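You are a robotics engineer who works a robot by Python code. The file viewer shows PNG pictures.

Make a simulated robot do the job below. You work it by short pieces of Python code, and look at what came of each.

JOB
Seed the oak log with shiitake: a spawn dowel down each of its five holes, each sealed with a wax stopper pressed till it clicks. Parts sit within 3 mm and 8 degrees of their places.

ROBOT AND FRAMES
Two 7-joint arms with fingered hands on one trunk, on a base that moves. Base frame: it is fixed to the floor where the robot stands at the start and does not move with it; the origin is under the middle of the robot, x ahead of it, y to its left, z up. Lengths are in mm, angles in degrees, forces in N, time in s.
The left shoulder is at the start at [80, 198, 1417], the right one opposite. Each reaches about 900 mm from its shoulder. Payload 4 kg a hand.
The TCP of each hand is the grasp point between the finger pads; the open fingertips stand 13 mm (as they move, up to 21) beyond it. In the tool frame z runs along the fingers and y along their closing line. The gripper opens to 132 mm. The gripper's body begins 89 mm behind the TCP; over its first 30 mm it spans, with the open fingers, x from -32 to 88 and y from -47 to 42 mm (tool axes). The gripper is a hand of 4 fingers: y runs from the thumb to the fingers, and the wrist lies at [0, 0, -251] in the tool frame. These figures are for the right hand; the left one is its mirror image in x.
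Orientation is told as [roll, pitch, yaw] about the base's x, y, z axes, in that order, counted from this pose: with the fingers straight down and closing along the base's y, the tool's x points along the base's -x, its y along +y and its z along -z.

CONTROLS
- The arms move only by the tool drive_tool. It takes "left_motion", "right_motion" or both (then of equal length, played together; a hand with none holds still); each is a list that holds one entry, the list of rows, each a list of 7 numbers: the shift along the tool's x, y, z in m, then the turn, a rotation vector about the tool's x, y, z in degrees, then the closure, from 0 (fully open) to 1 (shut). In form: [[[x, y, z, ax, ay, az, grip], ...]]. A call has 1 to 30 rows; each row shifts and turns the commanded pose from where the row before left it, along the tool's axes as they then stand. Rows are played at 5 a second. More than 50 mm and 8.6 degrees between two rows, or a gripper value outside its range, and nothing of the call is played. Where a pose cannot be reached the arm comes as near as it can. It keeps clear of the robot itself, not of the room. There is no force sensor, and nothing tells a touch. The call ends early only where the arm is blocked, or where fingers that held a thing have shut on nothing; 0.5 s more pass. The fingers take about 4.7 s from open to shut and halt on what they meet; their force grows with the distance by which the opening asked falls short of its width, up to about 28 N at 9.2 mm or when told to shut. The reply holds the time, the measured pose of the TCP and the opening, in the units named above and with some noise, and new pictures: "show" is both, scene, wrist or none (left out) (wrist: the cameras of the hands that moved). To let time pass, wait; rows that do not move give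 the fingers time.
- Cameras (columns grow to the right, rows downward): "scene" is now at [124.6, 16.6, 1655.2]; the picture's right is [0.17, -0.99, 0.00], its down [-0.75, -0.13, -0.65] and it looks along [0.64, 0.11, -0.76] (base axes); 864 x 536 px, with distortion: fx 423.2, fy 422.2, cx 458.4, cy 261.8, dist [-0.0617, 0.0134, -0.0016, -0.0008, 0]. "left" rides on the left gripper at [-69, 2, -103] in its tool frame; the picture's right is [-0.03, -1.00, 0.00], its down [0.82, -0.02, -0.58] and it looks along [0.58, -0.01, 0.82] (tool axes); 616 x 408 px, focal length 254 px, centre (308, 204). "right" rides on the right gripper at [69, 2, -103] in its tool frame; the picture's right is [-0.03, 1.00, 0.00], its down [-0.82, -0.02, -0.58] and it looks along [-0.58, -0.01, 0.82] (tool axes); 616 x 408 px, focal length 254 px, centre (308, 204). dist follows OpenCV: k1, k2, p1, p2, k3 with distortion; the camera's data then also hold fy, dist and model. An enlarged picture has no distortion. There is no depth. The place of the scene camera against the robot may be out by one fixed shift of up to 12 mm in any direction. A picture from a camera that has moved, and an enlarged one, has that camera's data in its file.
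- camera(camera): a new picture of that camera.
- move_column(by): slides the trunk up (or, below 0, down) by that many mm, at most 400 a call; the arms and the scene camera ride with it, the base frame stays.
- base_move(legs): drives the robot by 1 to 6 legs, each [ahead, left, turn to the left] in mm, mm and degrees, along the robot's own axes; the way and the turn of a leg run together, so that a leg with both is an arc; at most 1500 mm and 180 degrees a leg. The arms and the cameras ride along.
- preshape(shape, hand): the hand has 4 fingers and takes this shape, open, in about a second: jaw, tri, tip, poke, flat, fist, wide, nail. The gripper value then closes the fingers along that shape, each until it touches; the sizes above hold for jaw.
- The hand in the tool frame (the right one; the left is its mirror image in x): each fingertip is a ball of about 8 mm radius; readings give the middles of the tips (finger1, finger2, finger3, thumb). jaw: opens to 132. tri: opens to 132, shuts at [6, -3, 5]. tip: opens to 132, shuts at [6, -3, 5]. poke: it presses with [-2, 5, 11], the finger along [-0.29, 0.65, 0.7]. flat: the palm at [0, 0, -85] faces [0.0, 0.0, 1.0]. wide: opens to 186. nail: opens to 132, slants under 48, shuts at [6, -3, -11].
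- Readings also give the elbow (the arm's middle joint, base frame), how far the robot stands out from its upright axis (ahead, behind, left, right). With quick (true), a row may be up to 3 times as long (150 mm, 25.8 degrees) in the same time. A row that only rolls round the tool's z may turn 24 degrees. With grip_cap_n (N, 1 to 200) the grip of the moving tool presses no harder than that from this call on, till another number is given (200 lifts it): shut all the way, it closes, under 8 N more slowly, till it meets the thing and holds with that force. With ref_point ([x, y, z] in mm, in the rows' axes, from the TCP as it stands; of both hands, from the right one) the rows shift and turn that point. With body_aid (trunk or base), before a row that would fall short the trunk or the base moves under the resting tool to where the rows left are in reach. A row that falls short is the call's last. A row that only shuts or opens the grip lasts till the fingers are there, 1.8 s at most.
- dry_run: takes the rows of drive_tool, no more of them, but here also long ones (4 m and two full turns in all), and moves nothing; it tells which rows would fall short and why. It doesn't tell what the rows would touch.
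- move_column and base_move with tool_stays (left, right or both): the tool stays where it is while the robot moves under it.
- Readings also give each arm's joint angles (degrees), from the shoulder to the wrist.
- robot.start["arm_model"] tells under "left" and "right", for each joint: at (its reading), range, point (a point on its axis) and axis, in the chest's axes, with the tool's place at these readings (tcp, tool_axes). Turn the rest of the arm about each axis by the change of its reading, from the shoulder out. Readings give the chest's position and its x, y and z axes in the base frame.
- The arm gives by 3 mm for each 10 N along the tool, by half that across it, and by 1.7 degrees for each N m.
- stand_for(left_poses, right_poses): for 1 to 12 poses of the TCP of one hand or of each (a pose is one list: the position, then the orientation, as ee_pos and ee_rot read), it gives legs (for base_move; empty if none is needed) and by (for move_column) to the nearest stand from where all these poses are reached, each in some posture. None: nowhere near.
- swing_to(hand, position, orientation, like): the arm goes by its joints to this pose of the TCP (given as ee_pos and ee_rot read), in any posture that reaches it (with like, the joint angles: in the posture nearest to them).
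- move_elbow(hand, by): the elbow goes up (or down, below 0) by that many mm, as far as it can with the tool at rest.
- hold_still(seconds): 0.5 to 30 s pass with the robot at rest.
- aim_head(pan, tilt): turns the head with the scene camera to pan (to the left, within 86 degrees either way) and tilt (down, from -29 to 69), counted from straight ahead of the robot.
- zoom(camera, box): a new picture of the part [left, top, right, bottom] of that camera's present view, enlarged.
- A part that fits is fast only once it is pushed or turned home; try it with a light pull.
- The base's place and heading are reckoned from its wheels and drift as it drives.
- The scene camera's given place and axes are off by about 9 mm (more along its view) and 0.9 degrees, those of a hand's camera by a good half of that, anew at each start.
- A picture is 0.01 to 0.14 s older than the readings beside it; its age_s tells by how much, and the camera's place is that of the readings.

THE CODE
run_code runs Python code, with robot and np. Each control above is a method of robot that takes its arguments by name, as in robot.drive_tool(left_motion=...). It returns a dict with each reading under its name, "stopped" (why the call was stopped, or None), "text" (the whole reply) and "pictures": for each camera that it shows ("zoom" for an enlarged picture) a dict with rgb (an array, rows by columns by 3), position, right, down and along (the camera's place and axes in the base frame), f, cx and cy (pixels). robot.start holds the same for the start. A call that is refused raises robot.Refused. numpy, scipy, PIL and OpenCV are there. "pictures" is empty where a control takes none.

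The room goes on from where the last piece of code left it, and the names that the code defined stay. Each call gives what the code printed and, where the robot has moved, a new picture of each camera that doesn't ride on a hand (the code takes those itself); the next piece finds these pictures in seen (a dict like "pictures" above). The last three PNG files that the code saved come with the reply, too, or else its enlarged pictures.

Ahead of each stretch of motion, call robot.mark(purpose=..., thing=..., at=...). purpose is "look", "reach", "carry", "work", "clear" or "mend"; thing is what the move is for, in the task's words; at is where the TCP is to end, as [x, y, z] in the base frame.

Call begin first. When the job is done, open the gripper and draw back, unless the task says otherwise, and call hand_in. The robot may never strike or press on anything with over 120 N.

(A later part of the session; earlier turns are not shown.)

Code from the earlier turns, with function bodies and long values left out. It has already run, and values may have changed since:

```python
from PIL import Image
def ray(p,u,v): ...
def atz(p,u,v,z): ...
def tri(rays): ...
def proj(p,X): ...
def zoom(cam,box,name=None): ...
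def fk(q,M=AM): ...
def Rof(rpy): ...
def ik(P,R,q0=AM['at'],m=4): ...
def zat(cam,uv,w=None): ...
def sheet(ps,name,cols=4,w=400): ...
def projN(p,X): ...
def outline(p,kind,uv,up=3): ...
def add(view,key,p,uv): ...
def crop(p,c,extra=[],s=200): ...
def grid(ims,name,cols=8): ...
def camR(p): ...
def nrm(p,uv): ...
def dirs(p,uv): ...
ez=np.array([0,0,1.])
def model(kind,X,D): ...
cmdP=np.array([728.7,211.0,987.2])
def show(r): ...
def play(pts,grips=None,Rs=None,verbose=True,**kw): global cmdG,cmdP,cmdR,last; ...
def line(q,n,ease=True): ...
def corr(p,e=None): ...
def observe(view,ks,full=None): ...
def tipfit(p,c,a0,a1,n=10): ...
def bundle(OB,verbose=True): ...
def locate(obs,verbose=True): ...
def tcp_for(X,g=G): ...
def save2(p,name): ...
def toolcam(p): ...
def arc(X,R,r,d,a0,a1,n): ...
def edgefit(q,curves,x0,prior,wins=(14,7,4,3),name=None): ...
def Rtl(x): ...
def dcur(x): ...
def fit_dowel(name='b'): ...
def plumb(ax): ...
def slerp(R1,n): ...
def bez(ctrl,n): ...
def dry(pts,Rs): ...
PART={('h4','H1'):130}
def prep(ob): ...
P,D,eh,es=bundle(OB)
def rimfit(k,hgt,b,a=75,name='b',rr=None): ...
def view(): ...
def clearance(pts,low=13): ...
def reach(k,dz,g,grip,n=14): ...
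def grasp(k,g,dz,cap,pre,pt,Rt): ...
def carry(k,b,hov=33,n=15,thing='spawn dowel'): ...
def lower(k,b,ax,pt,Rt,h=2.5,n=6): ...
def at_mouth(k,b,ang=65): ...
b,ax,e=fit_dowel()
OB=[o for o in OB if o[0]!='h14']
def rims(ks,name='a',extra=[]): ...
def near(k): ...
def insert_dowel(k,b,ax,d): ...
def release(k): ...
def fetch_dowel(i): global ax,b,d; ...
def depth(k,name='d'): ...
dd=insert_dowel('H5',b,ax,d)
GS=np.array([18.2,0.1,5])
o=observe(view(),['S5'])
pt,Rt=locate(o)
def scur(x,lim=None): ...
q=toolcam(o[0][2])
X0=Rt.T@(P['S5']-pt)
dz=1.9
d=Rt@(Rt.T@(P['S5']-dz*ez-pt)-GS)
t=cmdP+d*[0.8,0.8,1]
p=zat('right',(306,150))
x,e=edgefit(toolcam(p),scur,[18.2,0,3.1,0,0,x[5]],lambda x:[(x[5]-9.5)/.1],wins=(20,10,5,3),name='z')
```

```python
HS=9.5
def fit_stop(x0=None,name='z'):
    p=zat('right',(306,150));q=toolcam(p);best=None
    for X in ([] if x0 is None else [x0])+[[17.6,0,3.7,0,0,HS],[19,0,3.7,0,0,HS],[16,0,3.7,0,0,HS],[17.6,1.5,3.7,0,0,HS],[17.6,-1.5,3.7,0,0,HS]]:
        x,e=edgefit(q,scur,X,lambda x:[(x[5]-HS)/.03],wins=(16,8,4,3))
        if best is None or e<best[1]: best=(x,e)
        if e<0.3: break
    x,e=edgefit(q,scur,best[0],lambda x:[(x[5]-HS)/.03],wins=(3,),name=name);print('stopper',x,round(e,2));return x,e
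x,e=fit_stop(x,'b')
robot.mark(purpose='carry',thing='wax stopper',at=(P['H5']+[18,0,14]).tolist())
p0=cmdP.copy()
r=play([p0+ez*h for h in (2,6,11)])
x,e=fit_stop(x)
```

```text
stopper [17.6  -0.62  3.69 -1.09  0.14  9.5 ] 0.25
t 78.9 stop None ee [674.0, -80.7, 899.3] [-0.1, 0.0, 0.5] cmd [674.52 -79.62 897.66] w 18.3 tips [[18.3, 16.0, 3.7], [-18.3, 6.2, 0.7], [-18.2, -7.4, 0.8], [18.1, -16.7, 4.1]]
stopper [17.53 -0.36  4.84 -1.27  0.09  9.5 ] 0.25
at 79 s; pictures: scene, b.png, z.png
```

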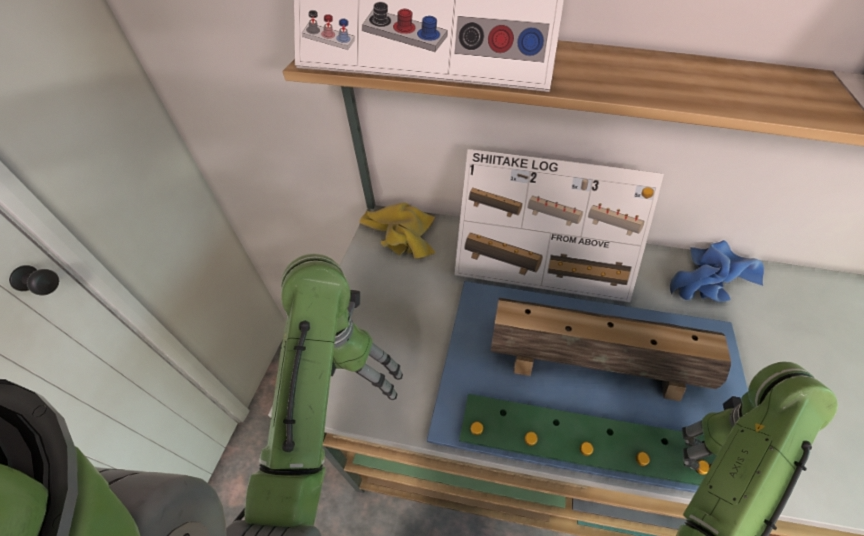

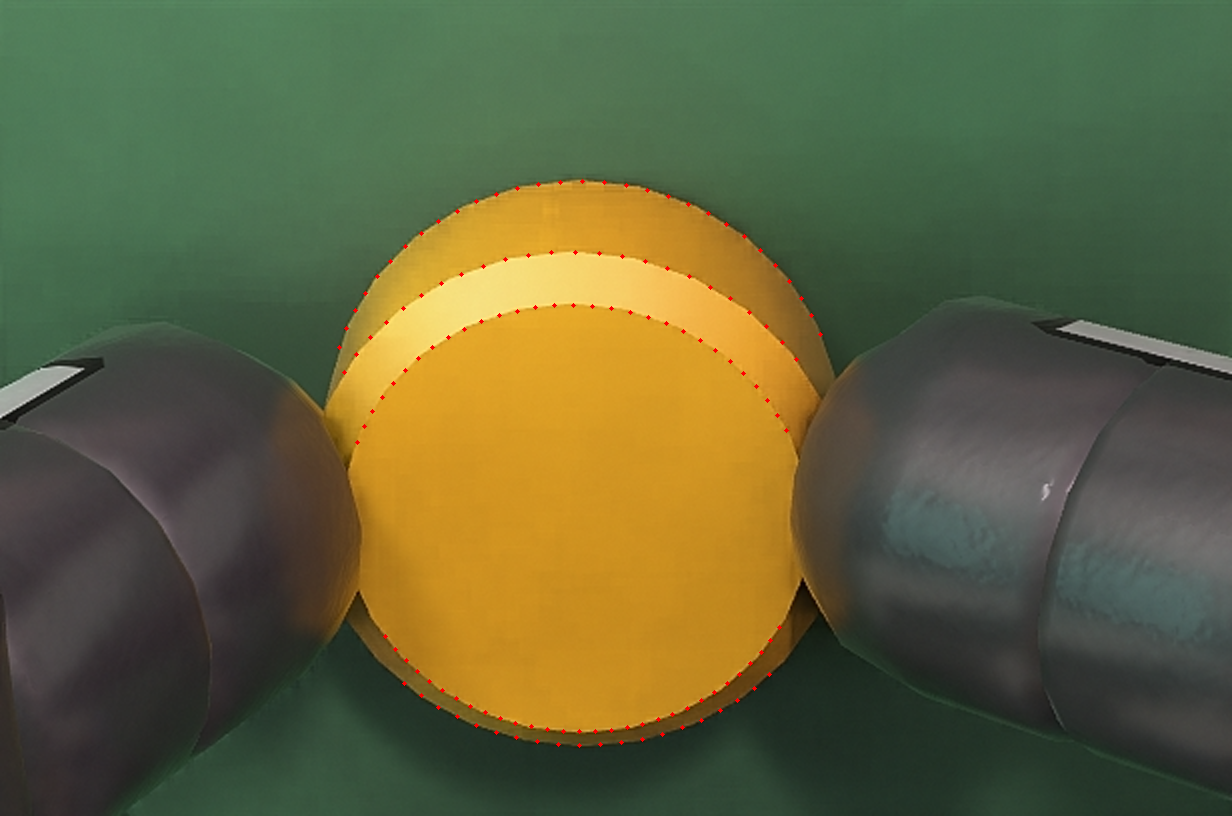

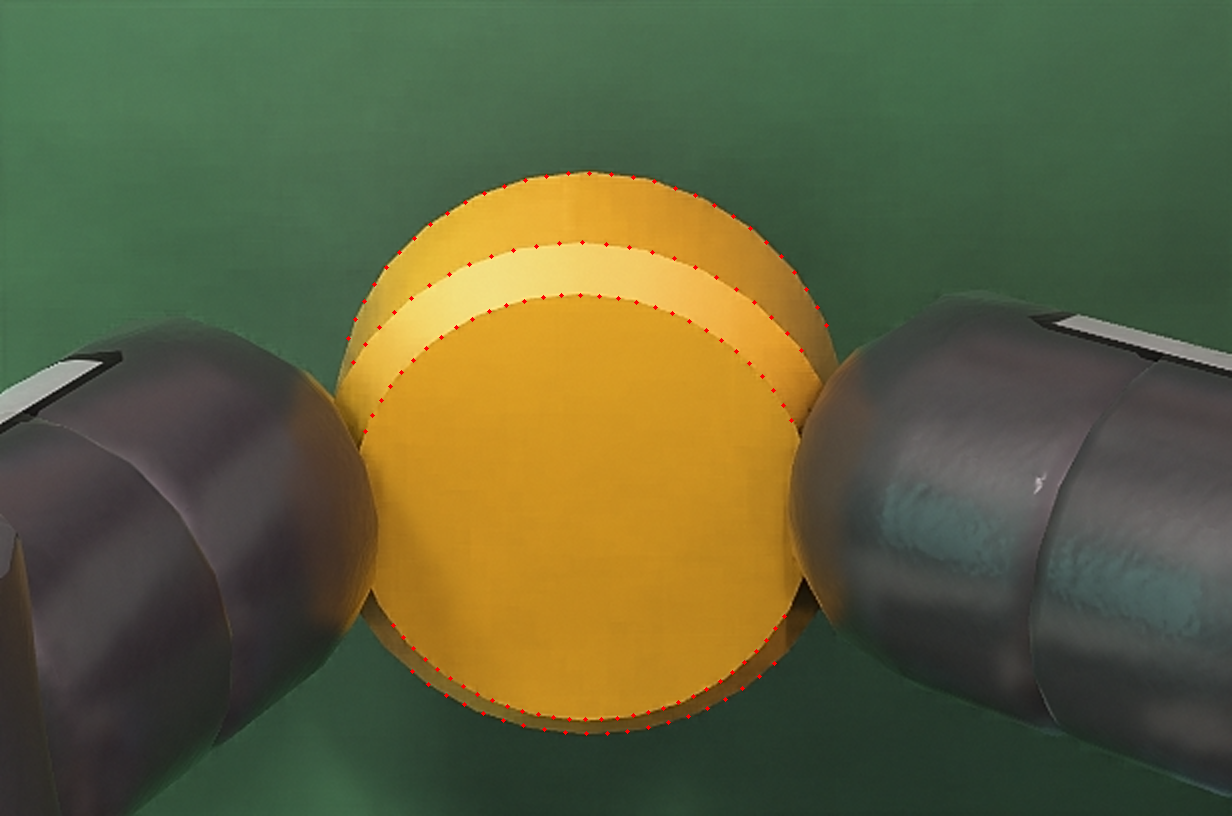

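```python
r=robot.hold_still(seconds=1.0);show(r)
x2,e=fit_stop(x,'b')
assert abs(x2[2]-x[2])<0.2
LS=HS+7.5
def stem(x): return x[:3]+Rtl(x)@[0,0,LS],Rtl(x)[:,2]
b,ax=stem(x2)
carry('H5',b,hov=36,n=16,thing='wax stopper')
x,e=fit_stop(x2);b,ax=stem(x)
pt,Rt=rims(near('H5'));print('stem - hole',pt+Rt@b-P['H5'],Rt@ax)
```

```text
t 79.9 stop None ee [673.9, -80.2, 899.6] [-0.1, 0.0, 0.5] cmd [674.52 -79.62 897.66] w 18.3 tips [[18.3, 16.0, 3.7], [-18.3, 6.2, 0.7], [-18.2, -7.4, 0.8], [18.1, -16.7, 4.1]]
stopper [17.53 -0.36  4.84 -1.29  0.08  9.5 ] 0.25
t 83.5 stop None ee [886.0, -63.5, 1028.5] [-0.1, 0.1, 0.5] cmd [ 886.52  -61.53 1029.02] w 18.3 tips [[18.3, 16.0, 3.7], [-18.3, 6.2, 0.7], [-18.2, -7.4, 0.8], [18.1, -16.7, 4.1]]
stopper [17.5  -0.36  4.91 -1.2   0.13  9.5 ] 0.25
rims [('H3', 60), ('H4', 61), ('H5', 61)] tool-cmd [-1.21 -1.32 -0.24] med 0.25
stem - hole [-0.25 -0.61 35.63] [-0.01  0.02 -1.  ]
at 83 s; pictures: scene, b.png, z.png, a.png
```

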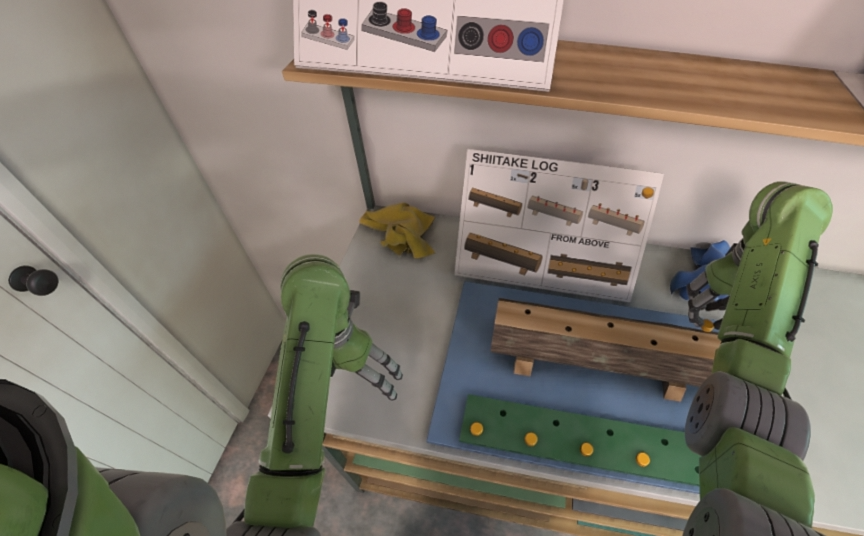

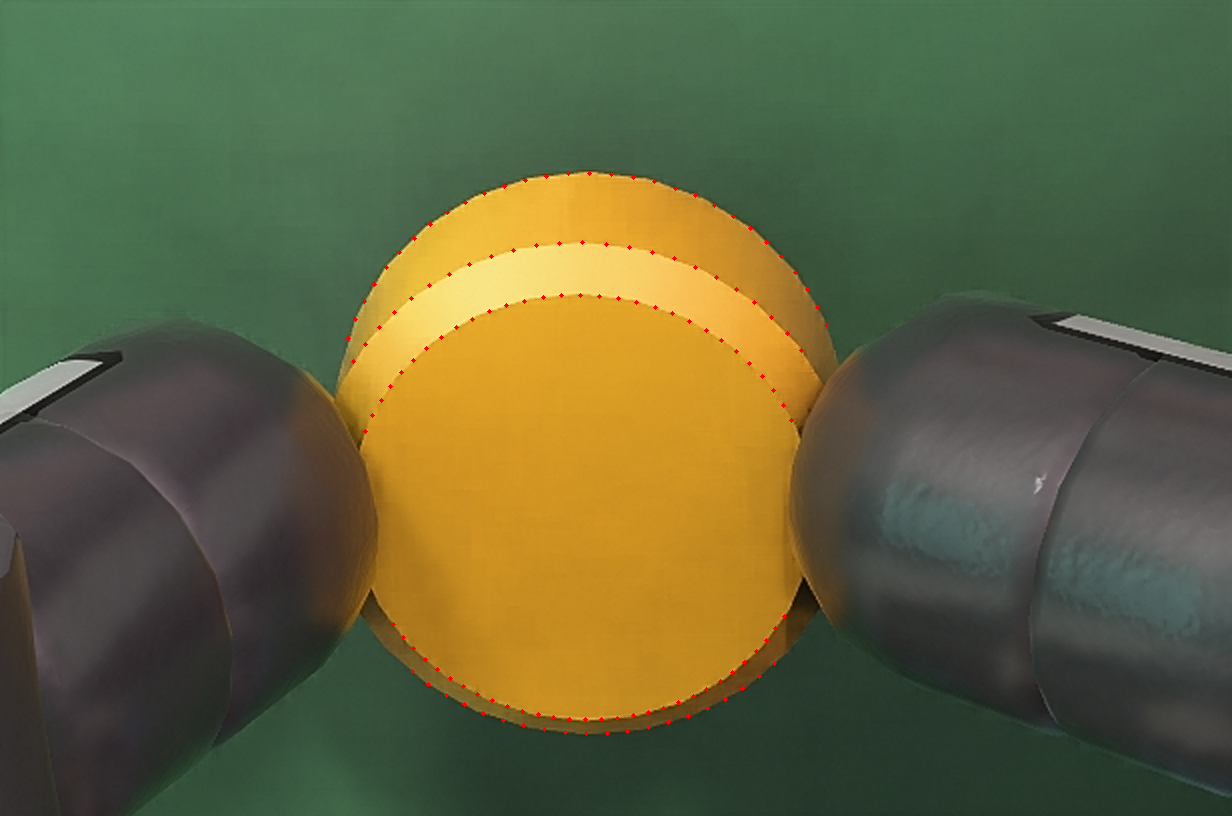

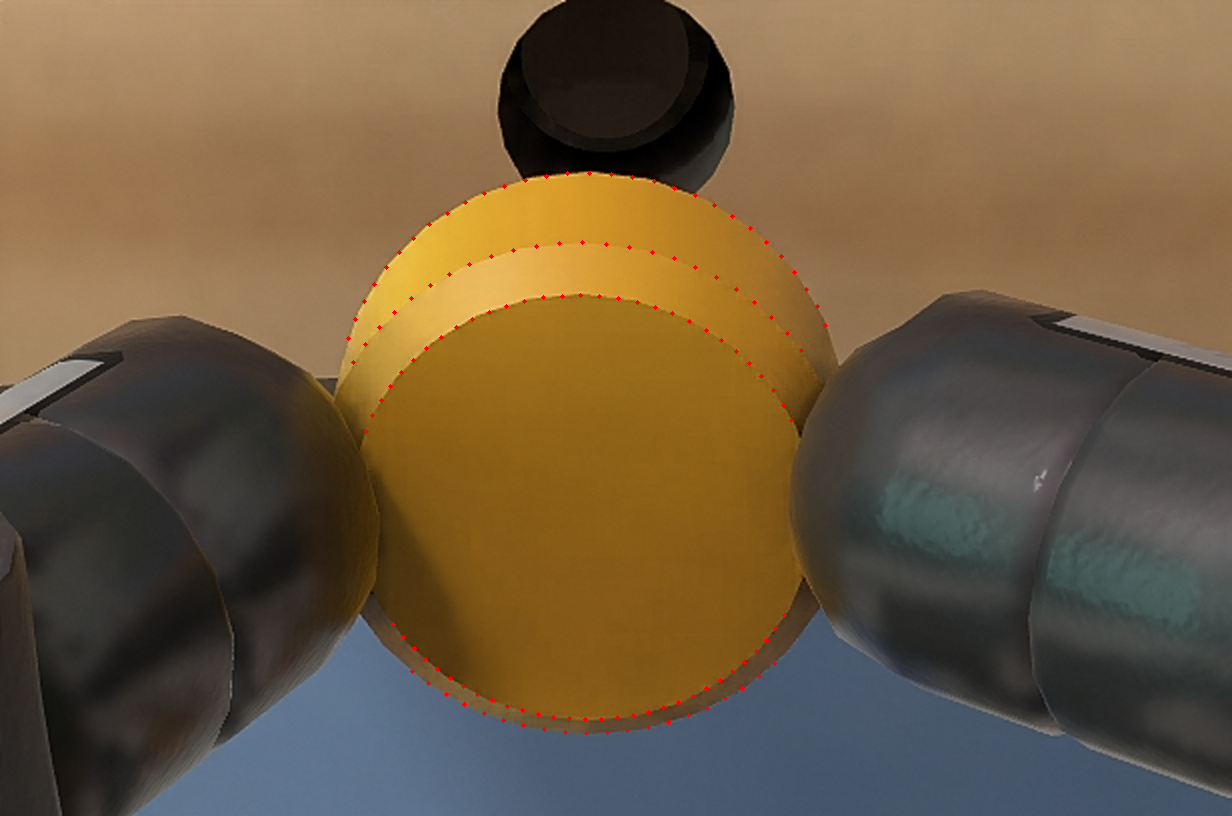

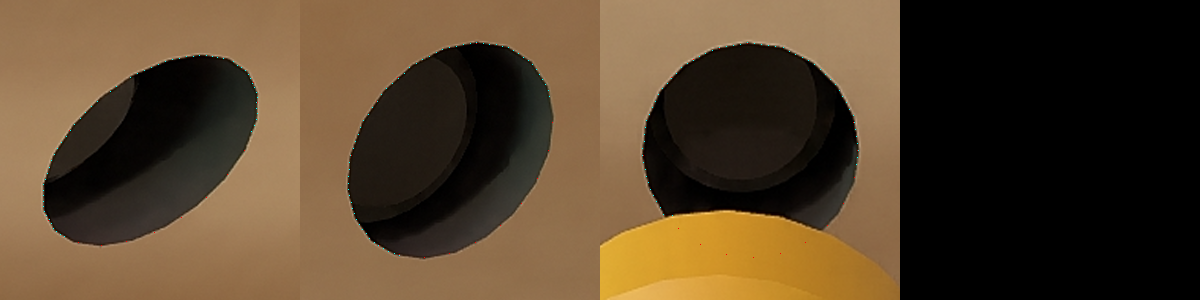

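```python
v=view();PART[v,'H5']=110;o=observe(v,['H3','H4','H5'])
def scene_at(X,name='s',w=40):
    S=robot.camera(camera='scene')['pictures']['scene']
    ps=zat('scene',proj(corr(S,es),X),w)
    if name: Image.fromarray(ps['rgb']).save(name+'.png')
    return ps
ps=scene_at(pt+Rt@b-12*ez,w=60)
print(sorted({(a[0],a[1]) for a in OB if a[0][0]=='h'}))
P,D,eh,es=bundle(OB)
x,e=fit_stop(x);b,ax=stem(x)
pt,Rt=rims(near('H5'));print('stem - hole',pt+Rt@b-P['H5'],Rt@ax)
pt_,Rt_=rims(['H3','H4']);print('stem - hole, by the neighbours',pt_+Rt_@b-P['H5'])
```

```text
[('h0', 'D4'), ('h0', 'D5'), ('h0', 'S4'), ('h0', 'S5'), ('h1', 'D1'), ('h1', 'D2'), ('h1', 'D3'), ('h1', 'H1'), ('h1', 'H2'), ('h1', 'S2'), ('h1', 'S3'), ('h1', 'S4'), ('h11', 'H1'), ('h12', 'D2'), ('h12', 'S2'), ('h12', 'S3'), ('h13', 'H1'), ('h13', 'H2'), ('h13', 'H3'), ('h13', 'H4'), ('h15', 'H2'), ('h16', 'D3'), ('h16', 'S3'), ('h16', 'S4'), ('h17', 'D4'), ('h17', 'S4'), ('h17', 'S5'), ('h18', 'D5'), ('h18', 'S5'), ('h19', 'S5'), ('h2', 'D1'), ('h2', 'D2'), ('h2', 'S1'), ('h2', 'S2'), ('h2', 'S3'), ('h20', 'H3'), ('h20', 'H4'), ('h20', 'H5'), ('h3', 'D1'), ('h3', 'S2'), ('h4', 'H1'), ('h4', 'H2'), ('h4', 'H3'), ('h5', 'H2'), ('h6', 'H2'), ('h7', 'H2')]
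{'D1': [696.19, 276.14, 888.22], 'D2': [696.18, 176.18, 888.22], 'D3': [696.34, 76.18, 888.22], 'D4': [696.0, -23.87, 888.22], 'D5': [695.91, -124.04, 888.22], 'S1': [656.46, 320.15, 882.12], 'S2': [656.27, 220.22, 882.12], 'S3': [656.1, 120.29, 882.12], 'S4': [655.92, 20.29, 882.12], 'S5': [655.83, -79.85, 882.12], 'H1': [867.98, 257.83, 971.47], 'H2': [843.93, 177.92, 971.47], 'H3': [867.89, 97.85, 971.47], 'H4': [843.82, 17.81, 971.47], 'H5': [867.84, -62.3, 971.47]}
{'rh': 6.5, 'rs': 10.98, 'cs': -0.05, 'hs': 8.12, 'rd': 6.07, 'cd': 1.23}
eh [ 1.75  1.41 -7.07 -0.23 -0.41  0.5 ] es [  3.96   0.14 -15.52  -0.25  -0.03  -0.64] od [-0.82 -2.07 -0.14]
[('h12', 'S2', 0.83), ('h16', 'S3', 0.91), ('h17', 'S4', 0.87), ('h18', 'S5', 0.96)]
{'h0': [0.38, -0.02, -0.52, -0.0, 0.05, -0.02], 'h1': [0.35, 0.45, -0.98, -0.01, 0.08, -0.03], 'h11': [0.06, 0.13, 0.05, 0.01, -0.01, 0.0], 'h12': [-0.71, -0.42, -1.44, -0.02, 0.01, 0.03], 'h13': [-0.4, 0.84, 0.46, 0.02, 0.03, 0.09], 'h15': [-0.34, 1.09, 0.57, 0.04, -0.0, 0.01], 'h16': [0.3, -0.46, 0.05, 0.01, -0.03, -0.01], 'h17': [-0.59, -0.06, 0.82, 0.01, -0.03, -0.03], 'h18': [0.19, 0.88, -0.05, 0.02, -0.05, 0.01], 'h19': [0.18, 0.1, -0.63, 0.0, 0.0, 0.0], 'h2': [-0.27, -0.17, 0.85, 0.0, -0.04, -0.11], 'h20': [0.58, -1.08, 0.06, -0.07, -0.02, 0.01], 'h3': [0.67, 0.55, 0.27, 0.01, -0.03, 0.03], 'h4': [-0.44, -0.37, 0.14, 0.01, 0.02, 0.02], 'h5': [-0.77, -0.52, -0.07, -0.02, 0.03, -0.02], 'h6': [0.55, -0.72, 0.17, -0.03, -0.03, 0.01], 'h7': [0.23, -0.03, -0.22, 0.01, -0.01, 0.01], 's0': [-0.38, 0.01, 0.12, 0.03, 0.01, 0.01], 's1': [0.33, -0.04, -0.05, -0.04, -0.01, 0.0]}
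stopper [17.56 -0.34  6.43 -1.1  -0.32  8.28] 0.24
rims [('H3', 61), ('H4', 60), ('H5', 59)] tool-cmd [-1.38 -1.19 -0.32] med 0.24
stem - hole [-0.27 -0.63 33.89] [ 0.    0.02 -1.  ]
rims [('H3', 61), ('H4', 60)] tool-cmd [-1.37 -1.2  -0.46] med 0.25
stem - hole, by the neighbours [-0.26 -0.62 33.75]
at 83 s; pictures: s.png, z.png, a.png
```

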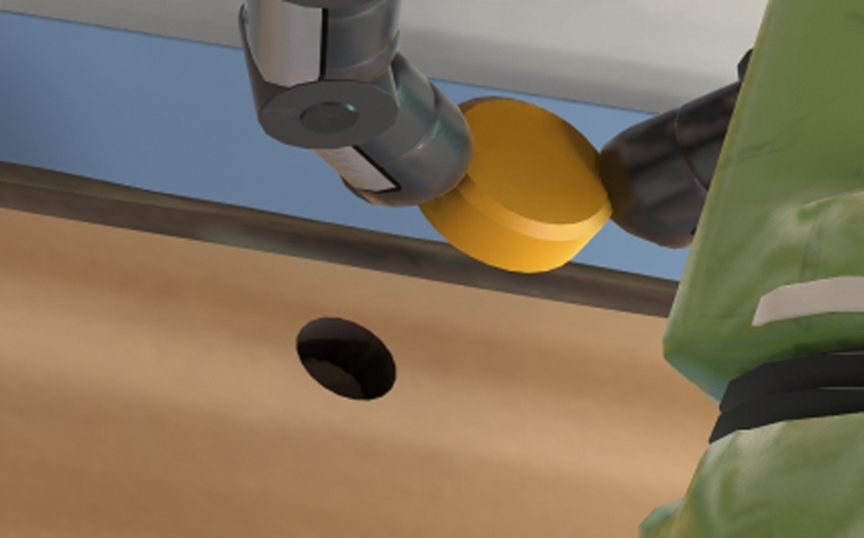

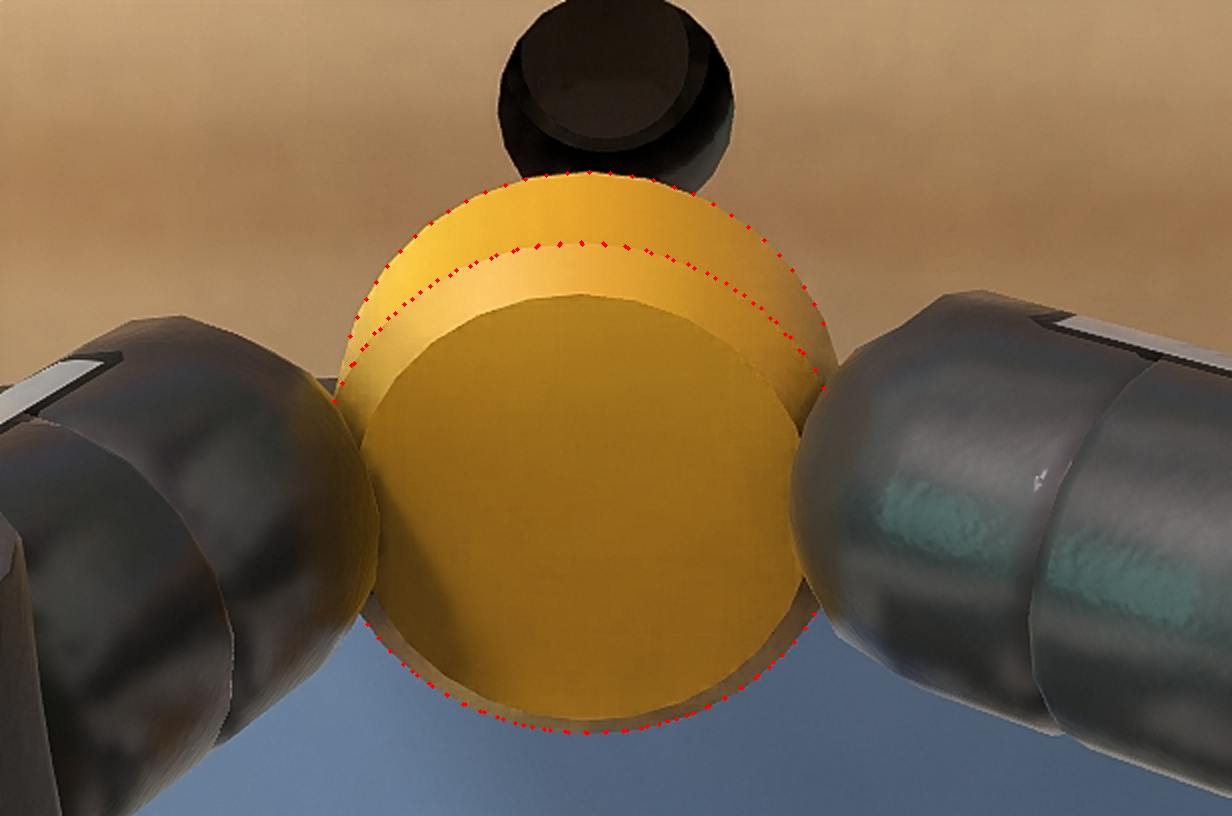

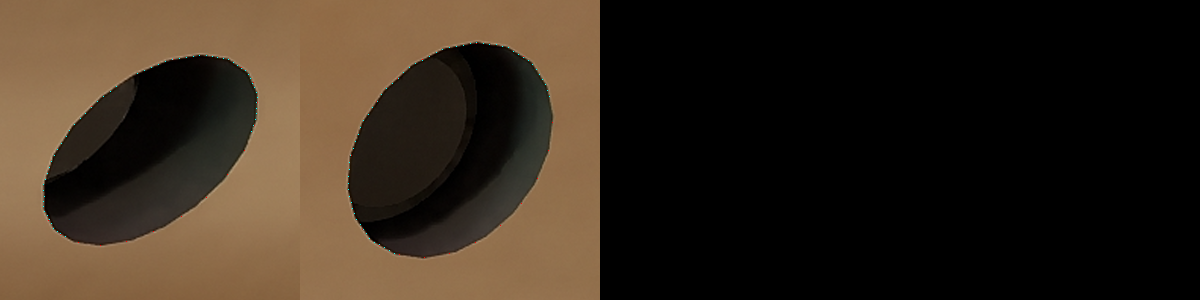

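```python
D.update(rs=11.06,cs=1.55,hs=9.51)
for i in range(1,6): P['S%d'%i][2]=883.6
x,e=fit_stop([17.5,-.36,4.9,-1.2,.1,9.5]);b,ax=stem(x)
pt,Rt=rims(near('H5'));print('stem - hole',pt+Rt@b-P['H5'],Rt@ax)
lower('H5',b,ax,pt,Rt,h=1.5)
x,e=fit_stop(x);b,ax=stem(x)
pt,Rt=rims(['H3','H4']);d=pt+Rt@b-P['H5'];print('stem - hole',d,Rt@ax)
ps=scene_at(P['H5']+8*ez,w=60)
```

```text
stopper [17.51 -0.36  4.95 -1.19 -0.04  9.5 ] 0.24
rims [('H3', 60), ('H4', 60), ('H5', 59)] tool-cmd [-1.38 -1.19 -0.31] med 0.24
stem - hole [-0.3  -0.63 35.38] [-0.    0.02 -1.  ]
t 85.0 stop None ee [884.3, -60.8, 995.7] [-1.1, 0.2, 0.6] cmd [886.58 -60.66 994.98] w 18.3 tips [[18.3, 16.0, 3.7], [-18.3, 6.2, 0.7], [-18.2, -7.4, 0.8], [18.1, -16.7, 4.1]]
stopper [17.51 -0.37  4.95 -1.24 -0.11  9.5 ] 0.24
rims [('H3', 63), ('H4', 56)] tool-cmd [-1.73  0.05  1.19] med 0.26
stem - hole [-0.55  1.09  2.82] [-0.  0. -1.]
at 85 s; pictures: scene, z.png, a.png, s.png
```

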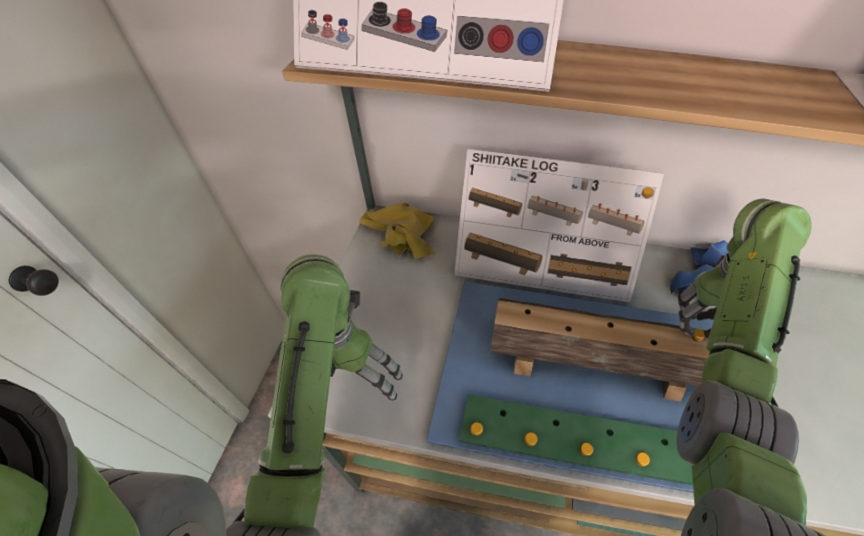

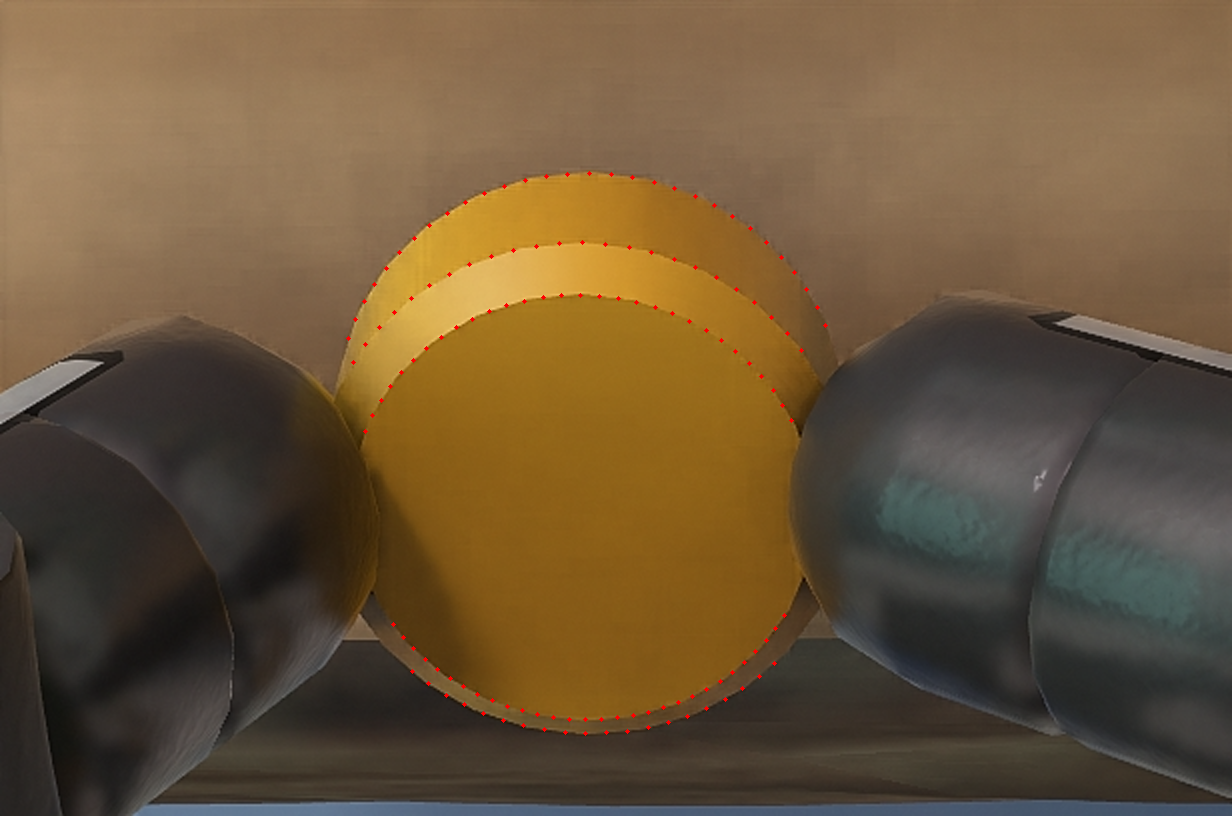

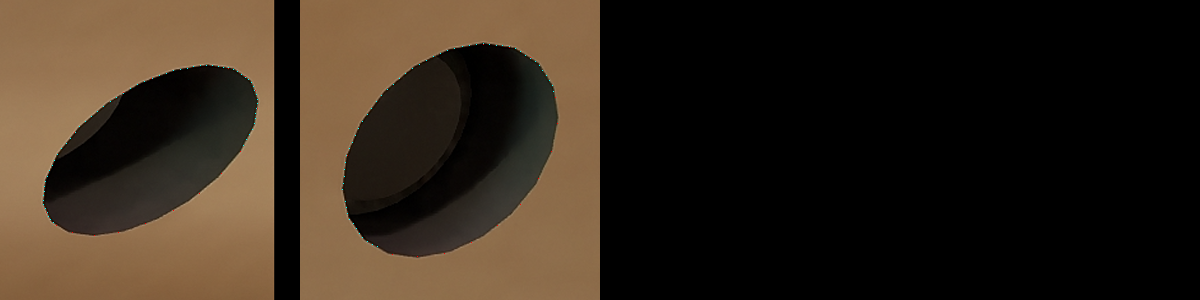

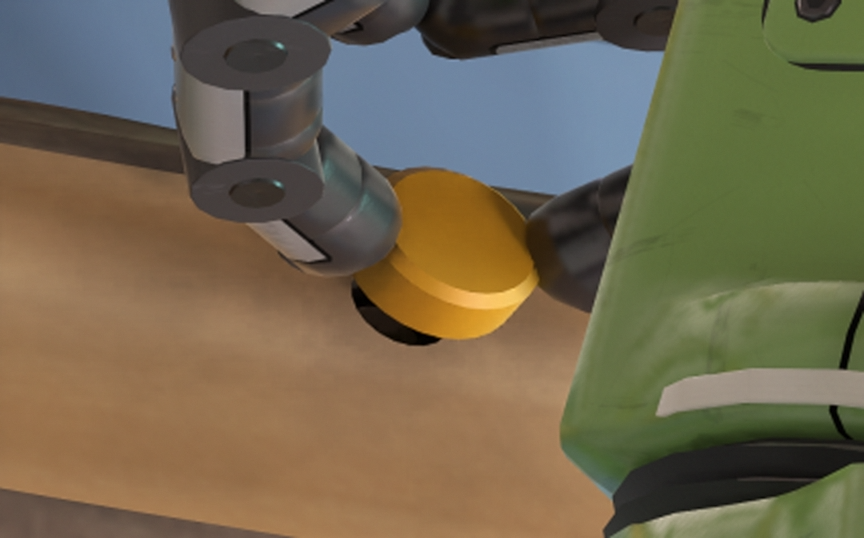

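```python
def state(k,refs,x0,name='z'):
    x,e=fit_stop(x0,name);pt,Rt=rims(refs,None);top=pt+Rt@x[:3]-P[k];a=Rt@Rtl(x)[:,2]
    print('top - hole',top,'tilt',np.degrees(a[:2]));return x,top,pt,Rt
p0=cmdP.copy();c=np.r_[-0.7*d[:2],0]
play([p0+c-ez*h for h in(1.5,3.5,5.5,7.5)])
x,top,pt,Rt=state('H5',['H3','H4'],x)
ps=scene_at(P['H5']+8*ez,w=60)
```

```text
t 86.1 stop None ee [885.3, -61.9, 986.1] [-1.0, 0.3, 0.5] cmd [886.97 -61.42 987.48] w 18.3 tips [[18.3, 16.0, 3.7], [-18.3, 6.2, 0.7], [-18.2, -7.4, 0.8], [18.1, -16.7, 4.1]]
stopper [17.56 -0.25  4.94 -1.24  0.36  9.5 ] 0.24
rims [('H4', 57)] tool-cmd [-1.27 -0.95  0.12] med 0.27
top - hole [ 0.28 -0.59 11.28] tilt [-0.64  0.27]
at 86 s; pictures: scene, z.png, s.png
```

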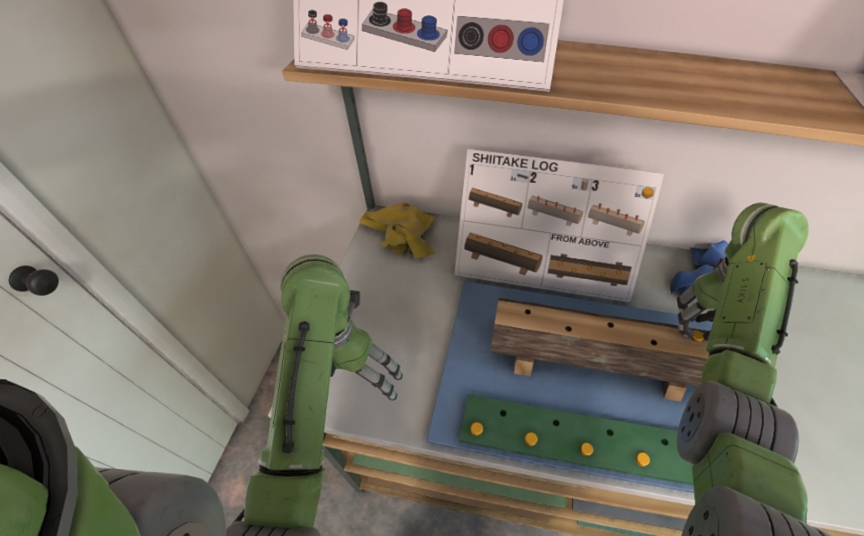

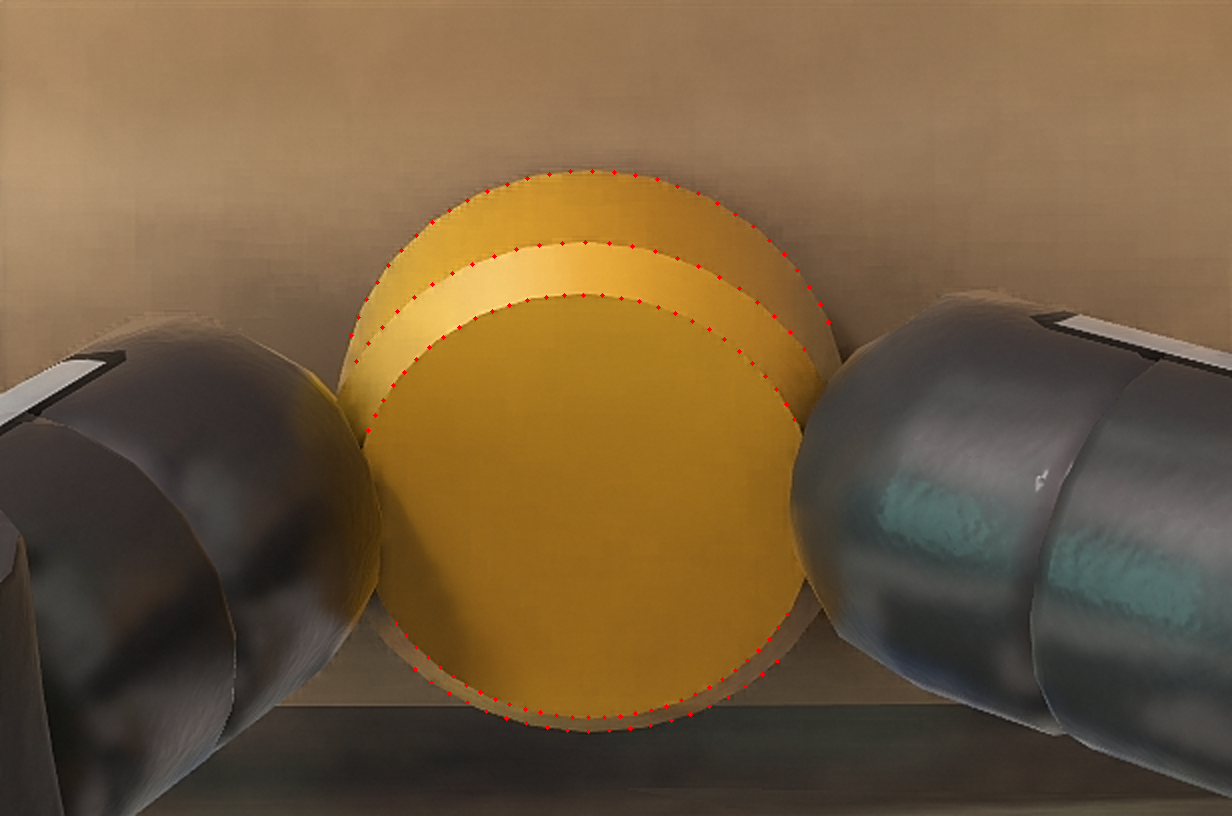

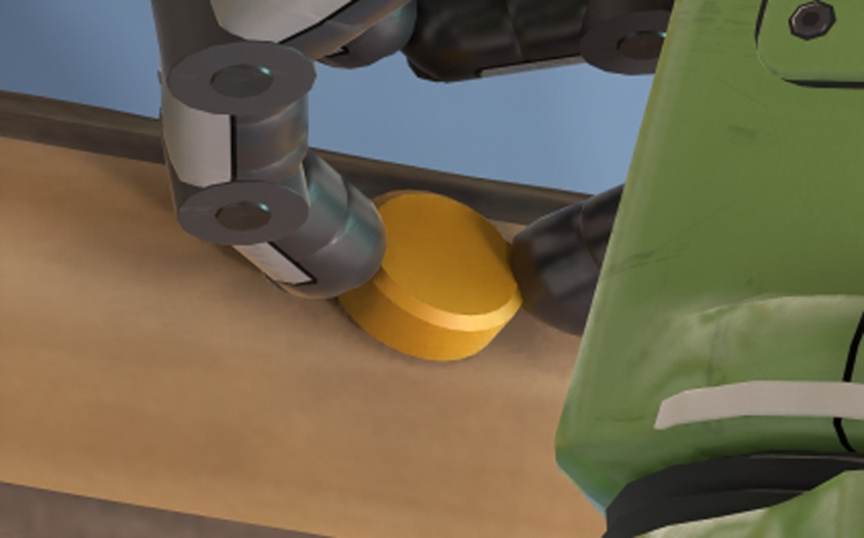

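```python
p0=cmdP.copy()
robot.mark(purpose='work',thing='wax stopper',at=(p0-4*ez).tolist())
play([p0+[-.1,.3,0]-ez*h for h in(1.5,3,4.5)])
x,top,pt,Rt=state('H5',['H3','H4'],x)
ps=scene_at(P['H5']+8*ez,w=60)
```

```text
t 87.0 stop None ee [886.5, -61.8, 984.8] [-1.1, 0.2, 0.7] cmd [886.87 -61.12 982.98] w 18.3 tips [[18.3, 16.0, 3.7], [-18.3, 6.2, 0.7], [-18.2, -7.4, 0.8], [18.1, -16.7, 4.1]]
stopper [17.75 -0.36  4.05 -1.15 -0.13  9.5 ] 0.24
rims [('H4', 58)] tool-cmd [-0.99 -0.79  2.41] med 0.25
top - hole [ 0.28 -0.23  9.92] tilt [-0.03  0.18]
at 87 s; pictures: scene, z.png, s.png
```

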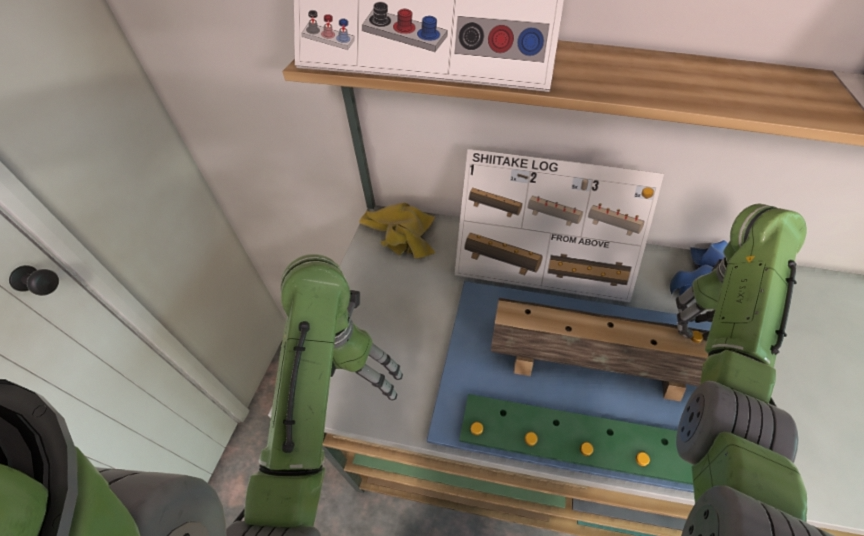

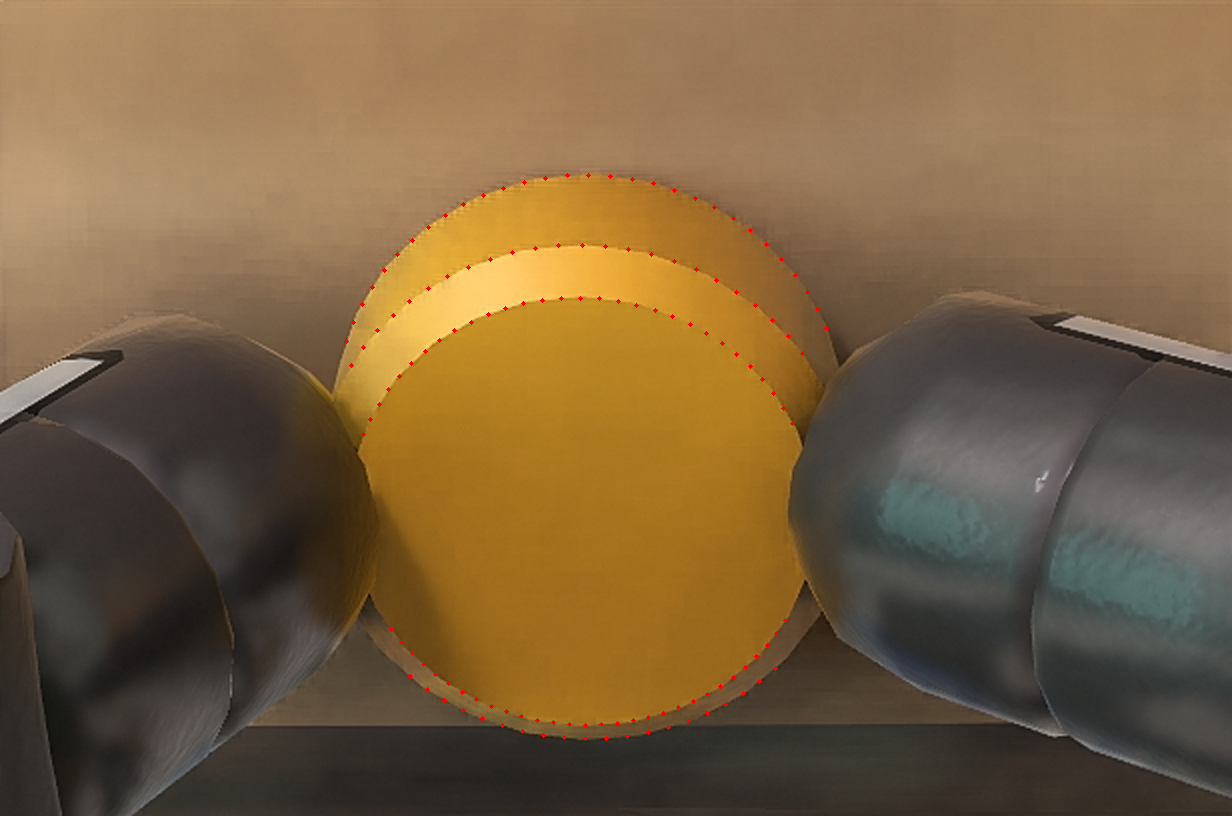

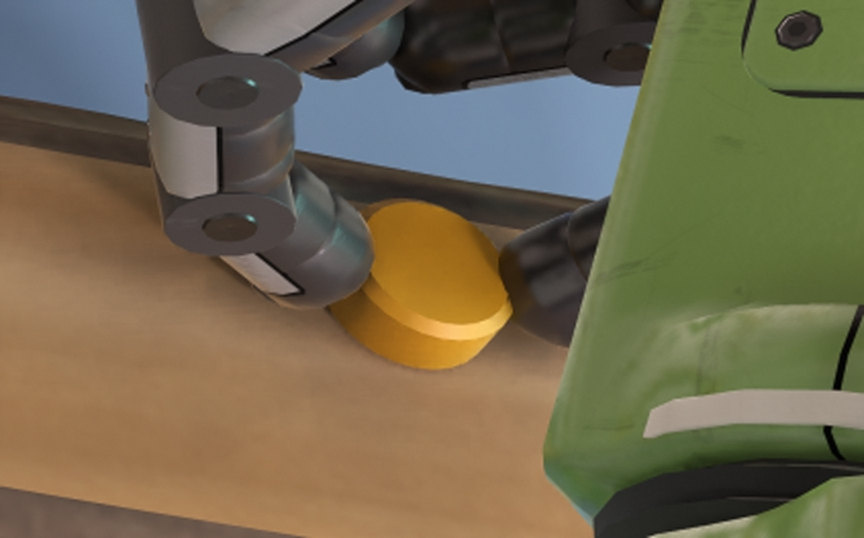

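```python
p0=cmdP.copy()
robot.mark(purpose='work',thing='wax stopper',at=(p0-5*ez).tolist())
r=play([p0-ez*h for h in(2,3.5,5)])
x,top,pt,Rt=state('H5',['H3','H4'],x)
ps=scene_at(P['H5']+8*ez,w=60);print(r['text'])
```

```text
t 87.9 stop None ee [885.8, -61.1, 984.3] [-1.2, 0.1, 0.7] cmd [886.87 -61.12 977.98] w 18.7 tips [[18.3, 16.0, 3.7], [-18.3, 6.2, 0.7], [-18.2, -7.4, 0.8], [19.5, -16.2, 4.7]]
stopper [18.02 -0.63  3.57 -1.19 -0.12  9.5 ] 0.24
rims [('H4', 57)] tool-cmd [-1.03 -0.36  6.53] med 0.26
top - hole [-0.04 -0.05  9.56] tilt [-0.11  0.  ]
t: 87.9
left_ee_pos: [665.8, 541.8, 988.0]
left_ee_rot: [0.0, 0.1, 0.5]
left_gripper_width: 131.9
left_shape: jaw
left_fingertips: [[-18.0, 74.0, 4.6], [18.0, 74.1, 4.7], [18.0, -73.8, 4.8], [-18.1, -73.7, 5.0]]
left_joint angles: [7.7, -35.6, 66.0, 82.9, 61.3, -149.4, 143.6]
left_elbow: [372.2, 500.0, 1148.8]
right_ee_pos: [885.8, -61.1, 984.3]
right_ee_rot: [-1.2, 0.1, 0.7]
right_gripper_width: 18.7
right_shape: tri
right_fingertips: [[18.3, 16.0, 3.7], [-18.3, 6.2, 0.7], [-18.2, -7.4, 0.8], [19.5, -16.2, 4.7]]
right_joint angles: [17.3, 34.2, 14.8, 55.8, 130.5, 132.0, 24.0]
right_elbow: [594.9, 31.8, 1193.0]
right joints allow a turn about the tool's z of: [150.0, -200.0]
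trunk travel left (down, up): [-824.0, 16.0]
robot x, y, heading: [279.4, 297.7, 0.7]
stands out: [663.0, 275.0, 323.0, 425.0]
chest position: [278.7, 299.1, 1414.2]
chest axes: [[0.9999, 0.01, -0.0005], [-0.01, 0.9999, -0.0003], [0.0005, 0.0003, 1.0]]
head pan, tilt: [9.9, 49.6]
at 88 s; pictures: scene, z.png, s.png
```

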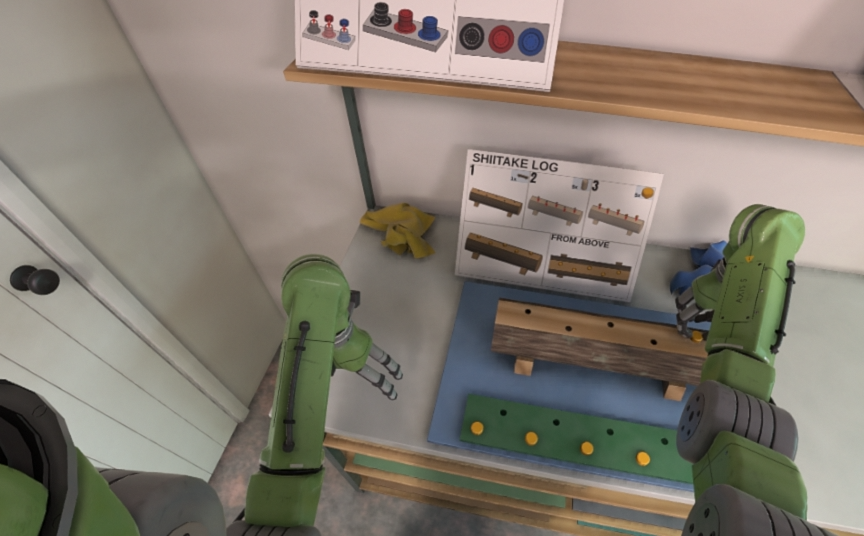

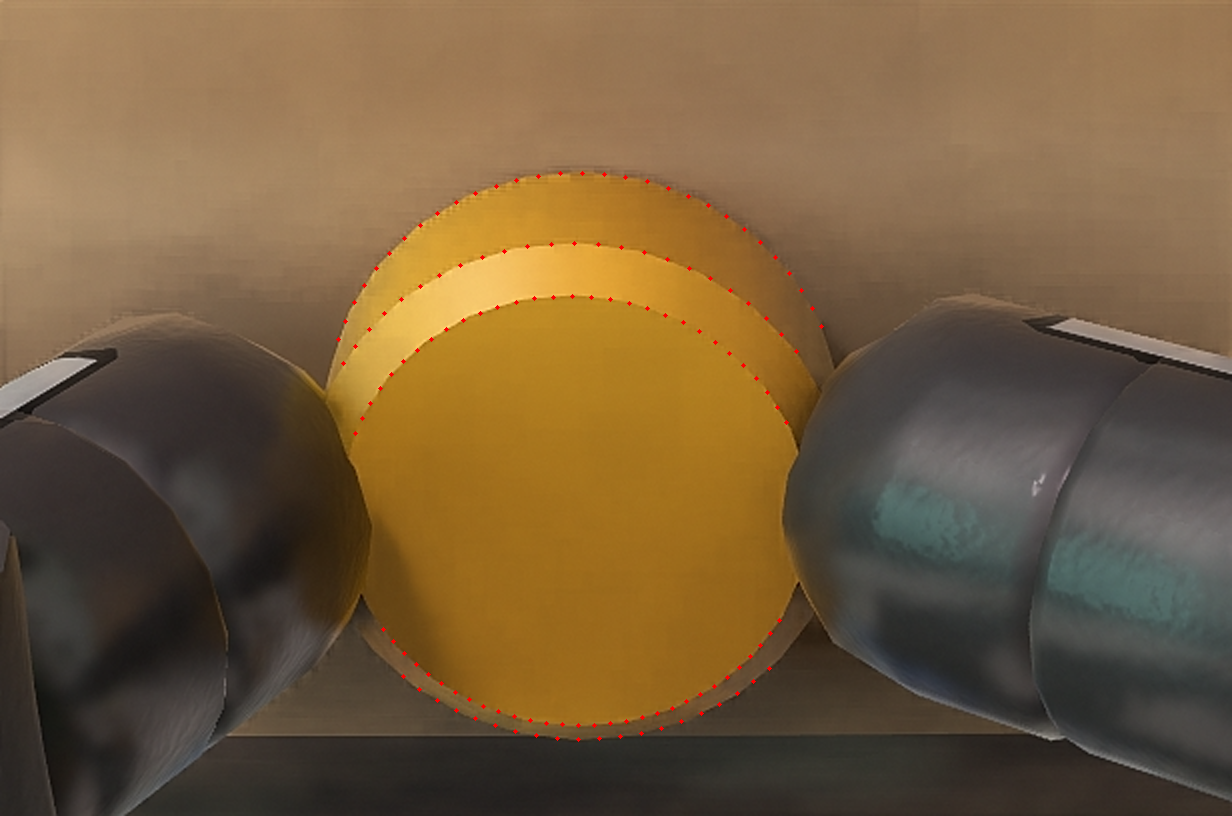

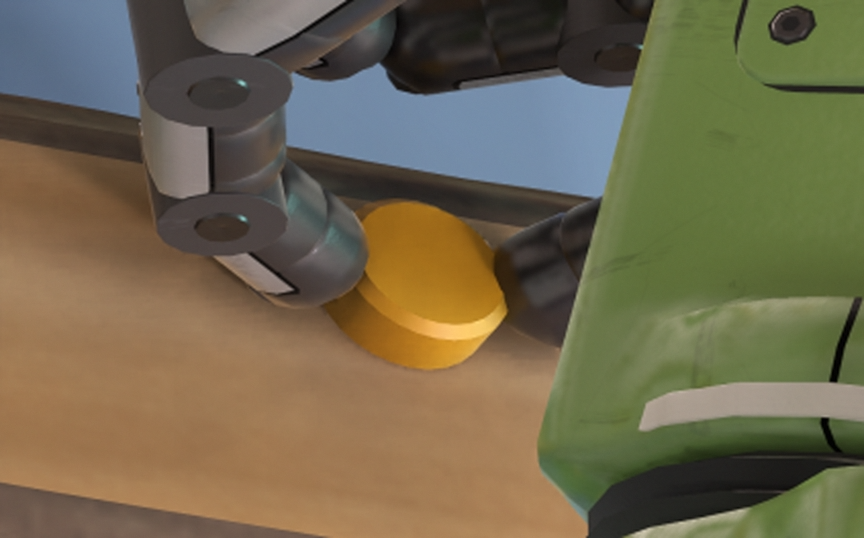

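```python
p0=cmdP.copy()
robot.mark(purpose='work',thing='wax stopper',at=(p0+10.3*ez).tolist())
r=play([p0+ez*h for h in(4,7,9,10.3)])
x,top,pt,Rt=state('H5',['H3','H4'],x)
ps=scene_at(P['H5']+8*ez,w=60)
```

```text
t 89.2 stop None ee [885.1, -60.8, 989.4] [-1.1, 0.1, 0.7] cmd [886.87 -61.12 988.28] w 17.8 tips [[18.1, 12.4, 2.8], [-17.7, 7.8, 2.5], [-17.2, -8.3, 2.1], [18.0, -15.0, 4.0]]
stopper [17.53 -1.23  8.71 -1.14 -0.21  9.5 ] 0.24
rims [('H4', 57)] tool-cmd [-1.52  0.33  1.62] med 0.25
top - hole [-0.02 -0.09  9.78] tilt [ 0.09 -0.02]
at 89 s; pictures: scene, z.png, s.png
```

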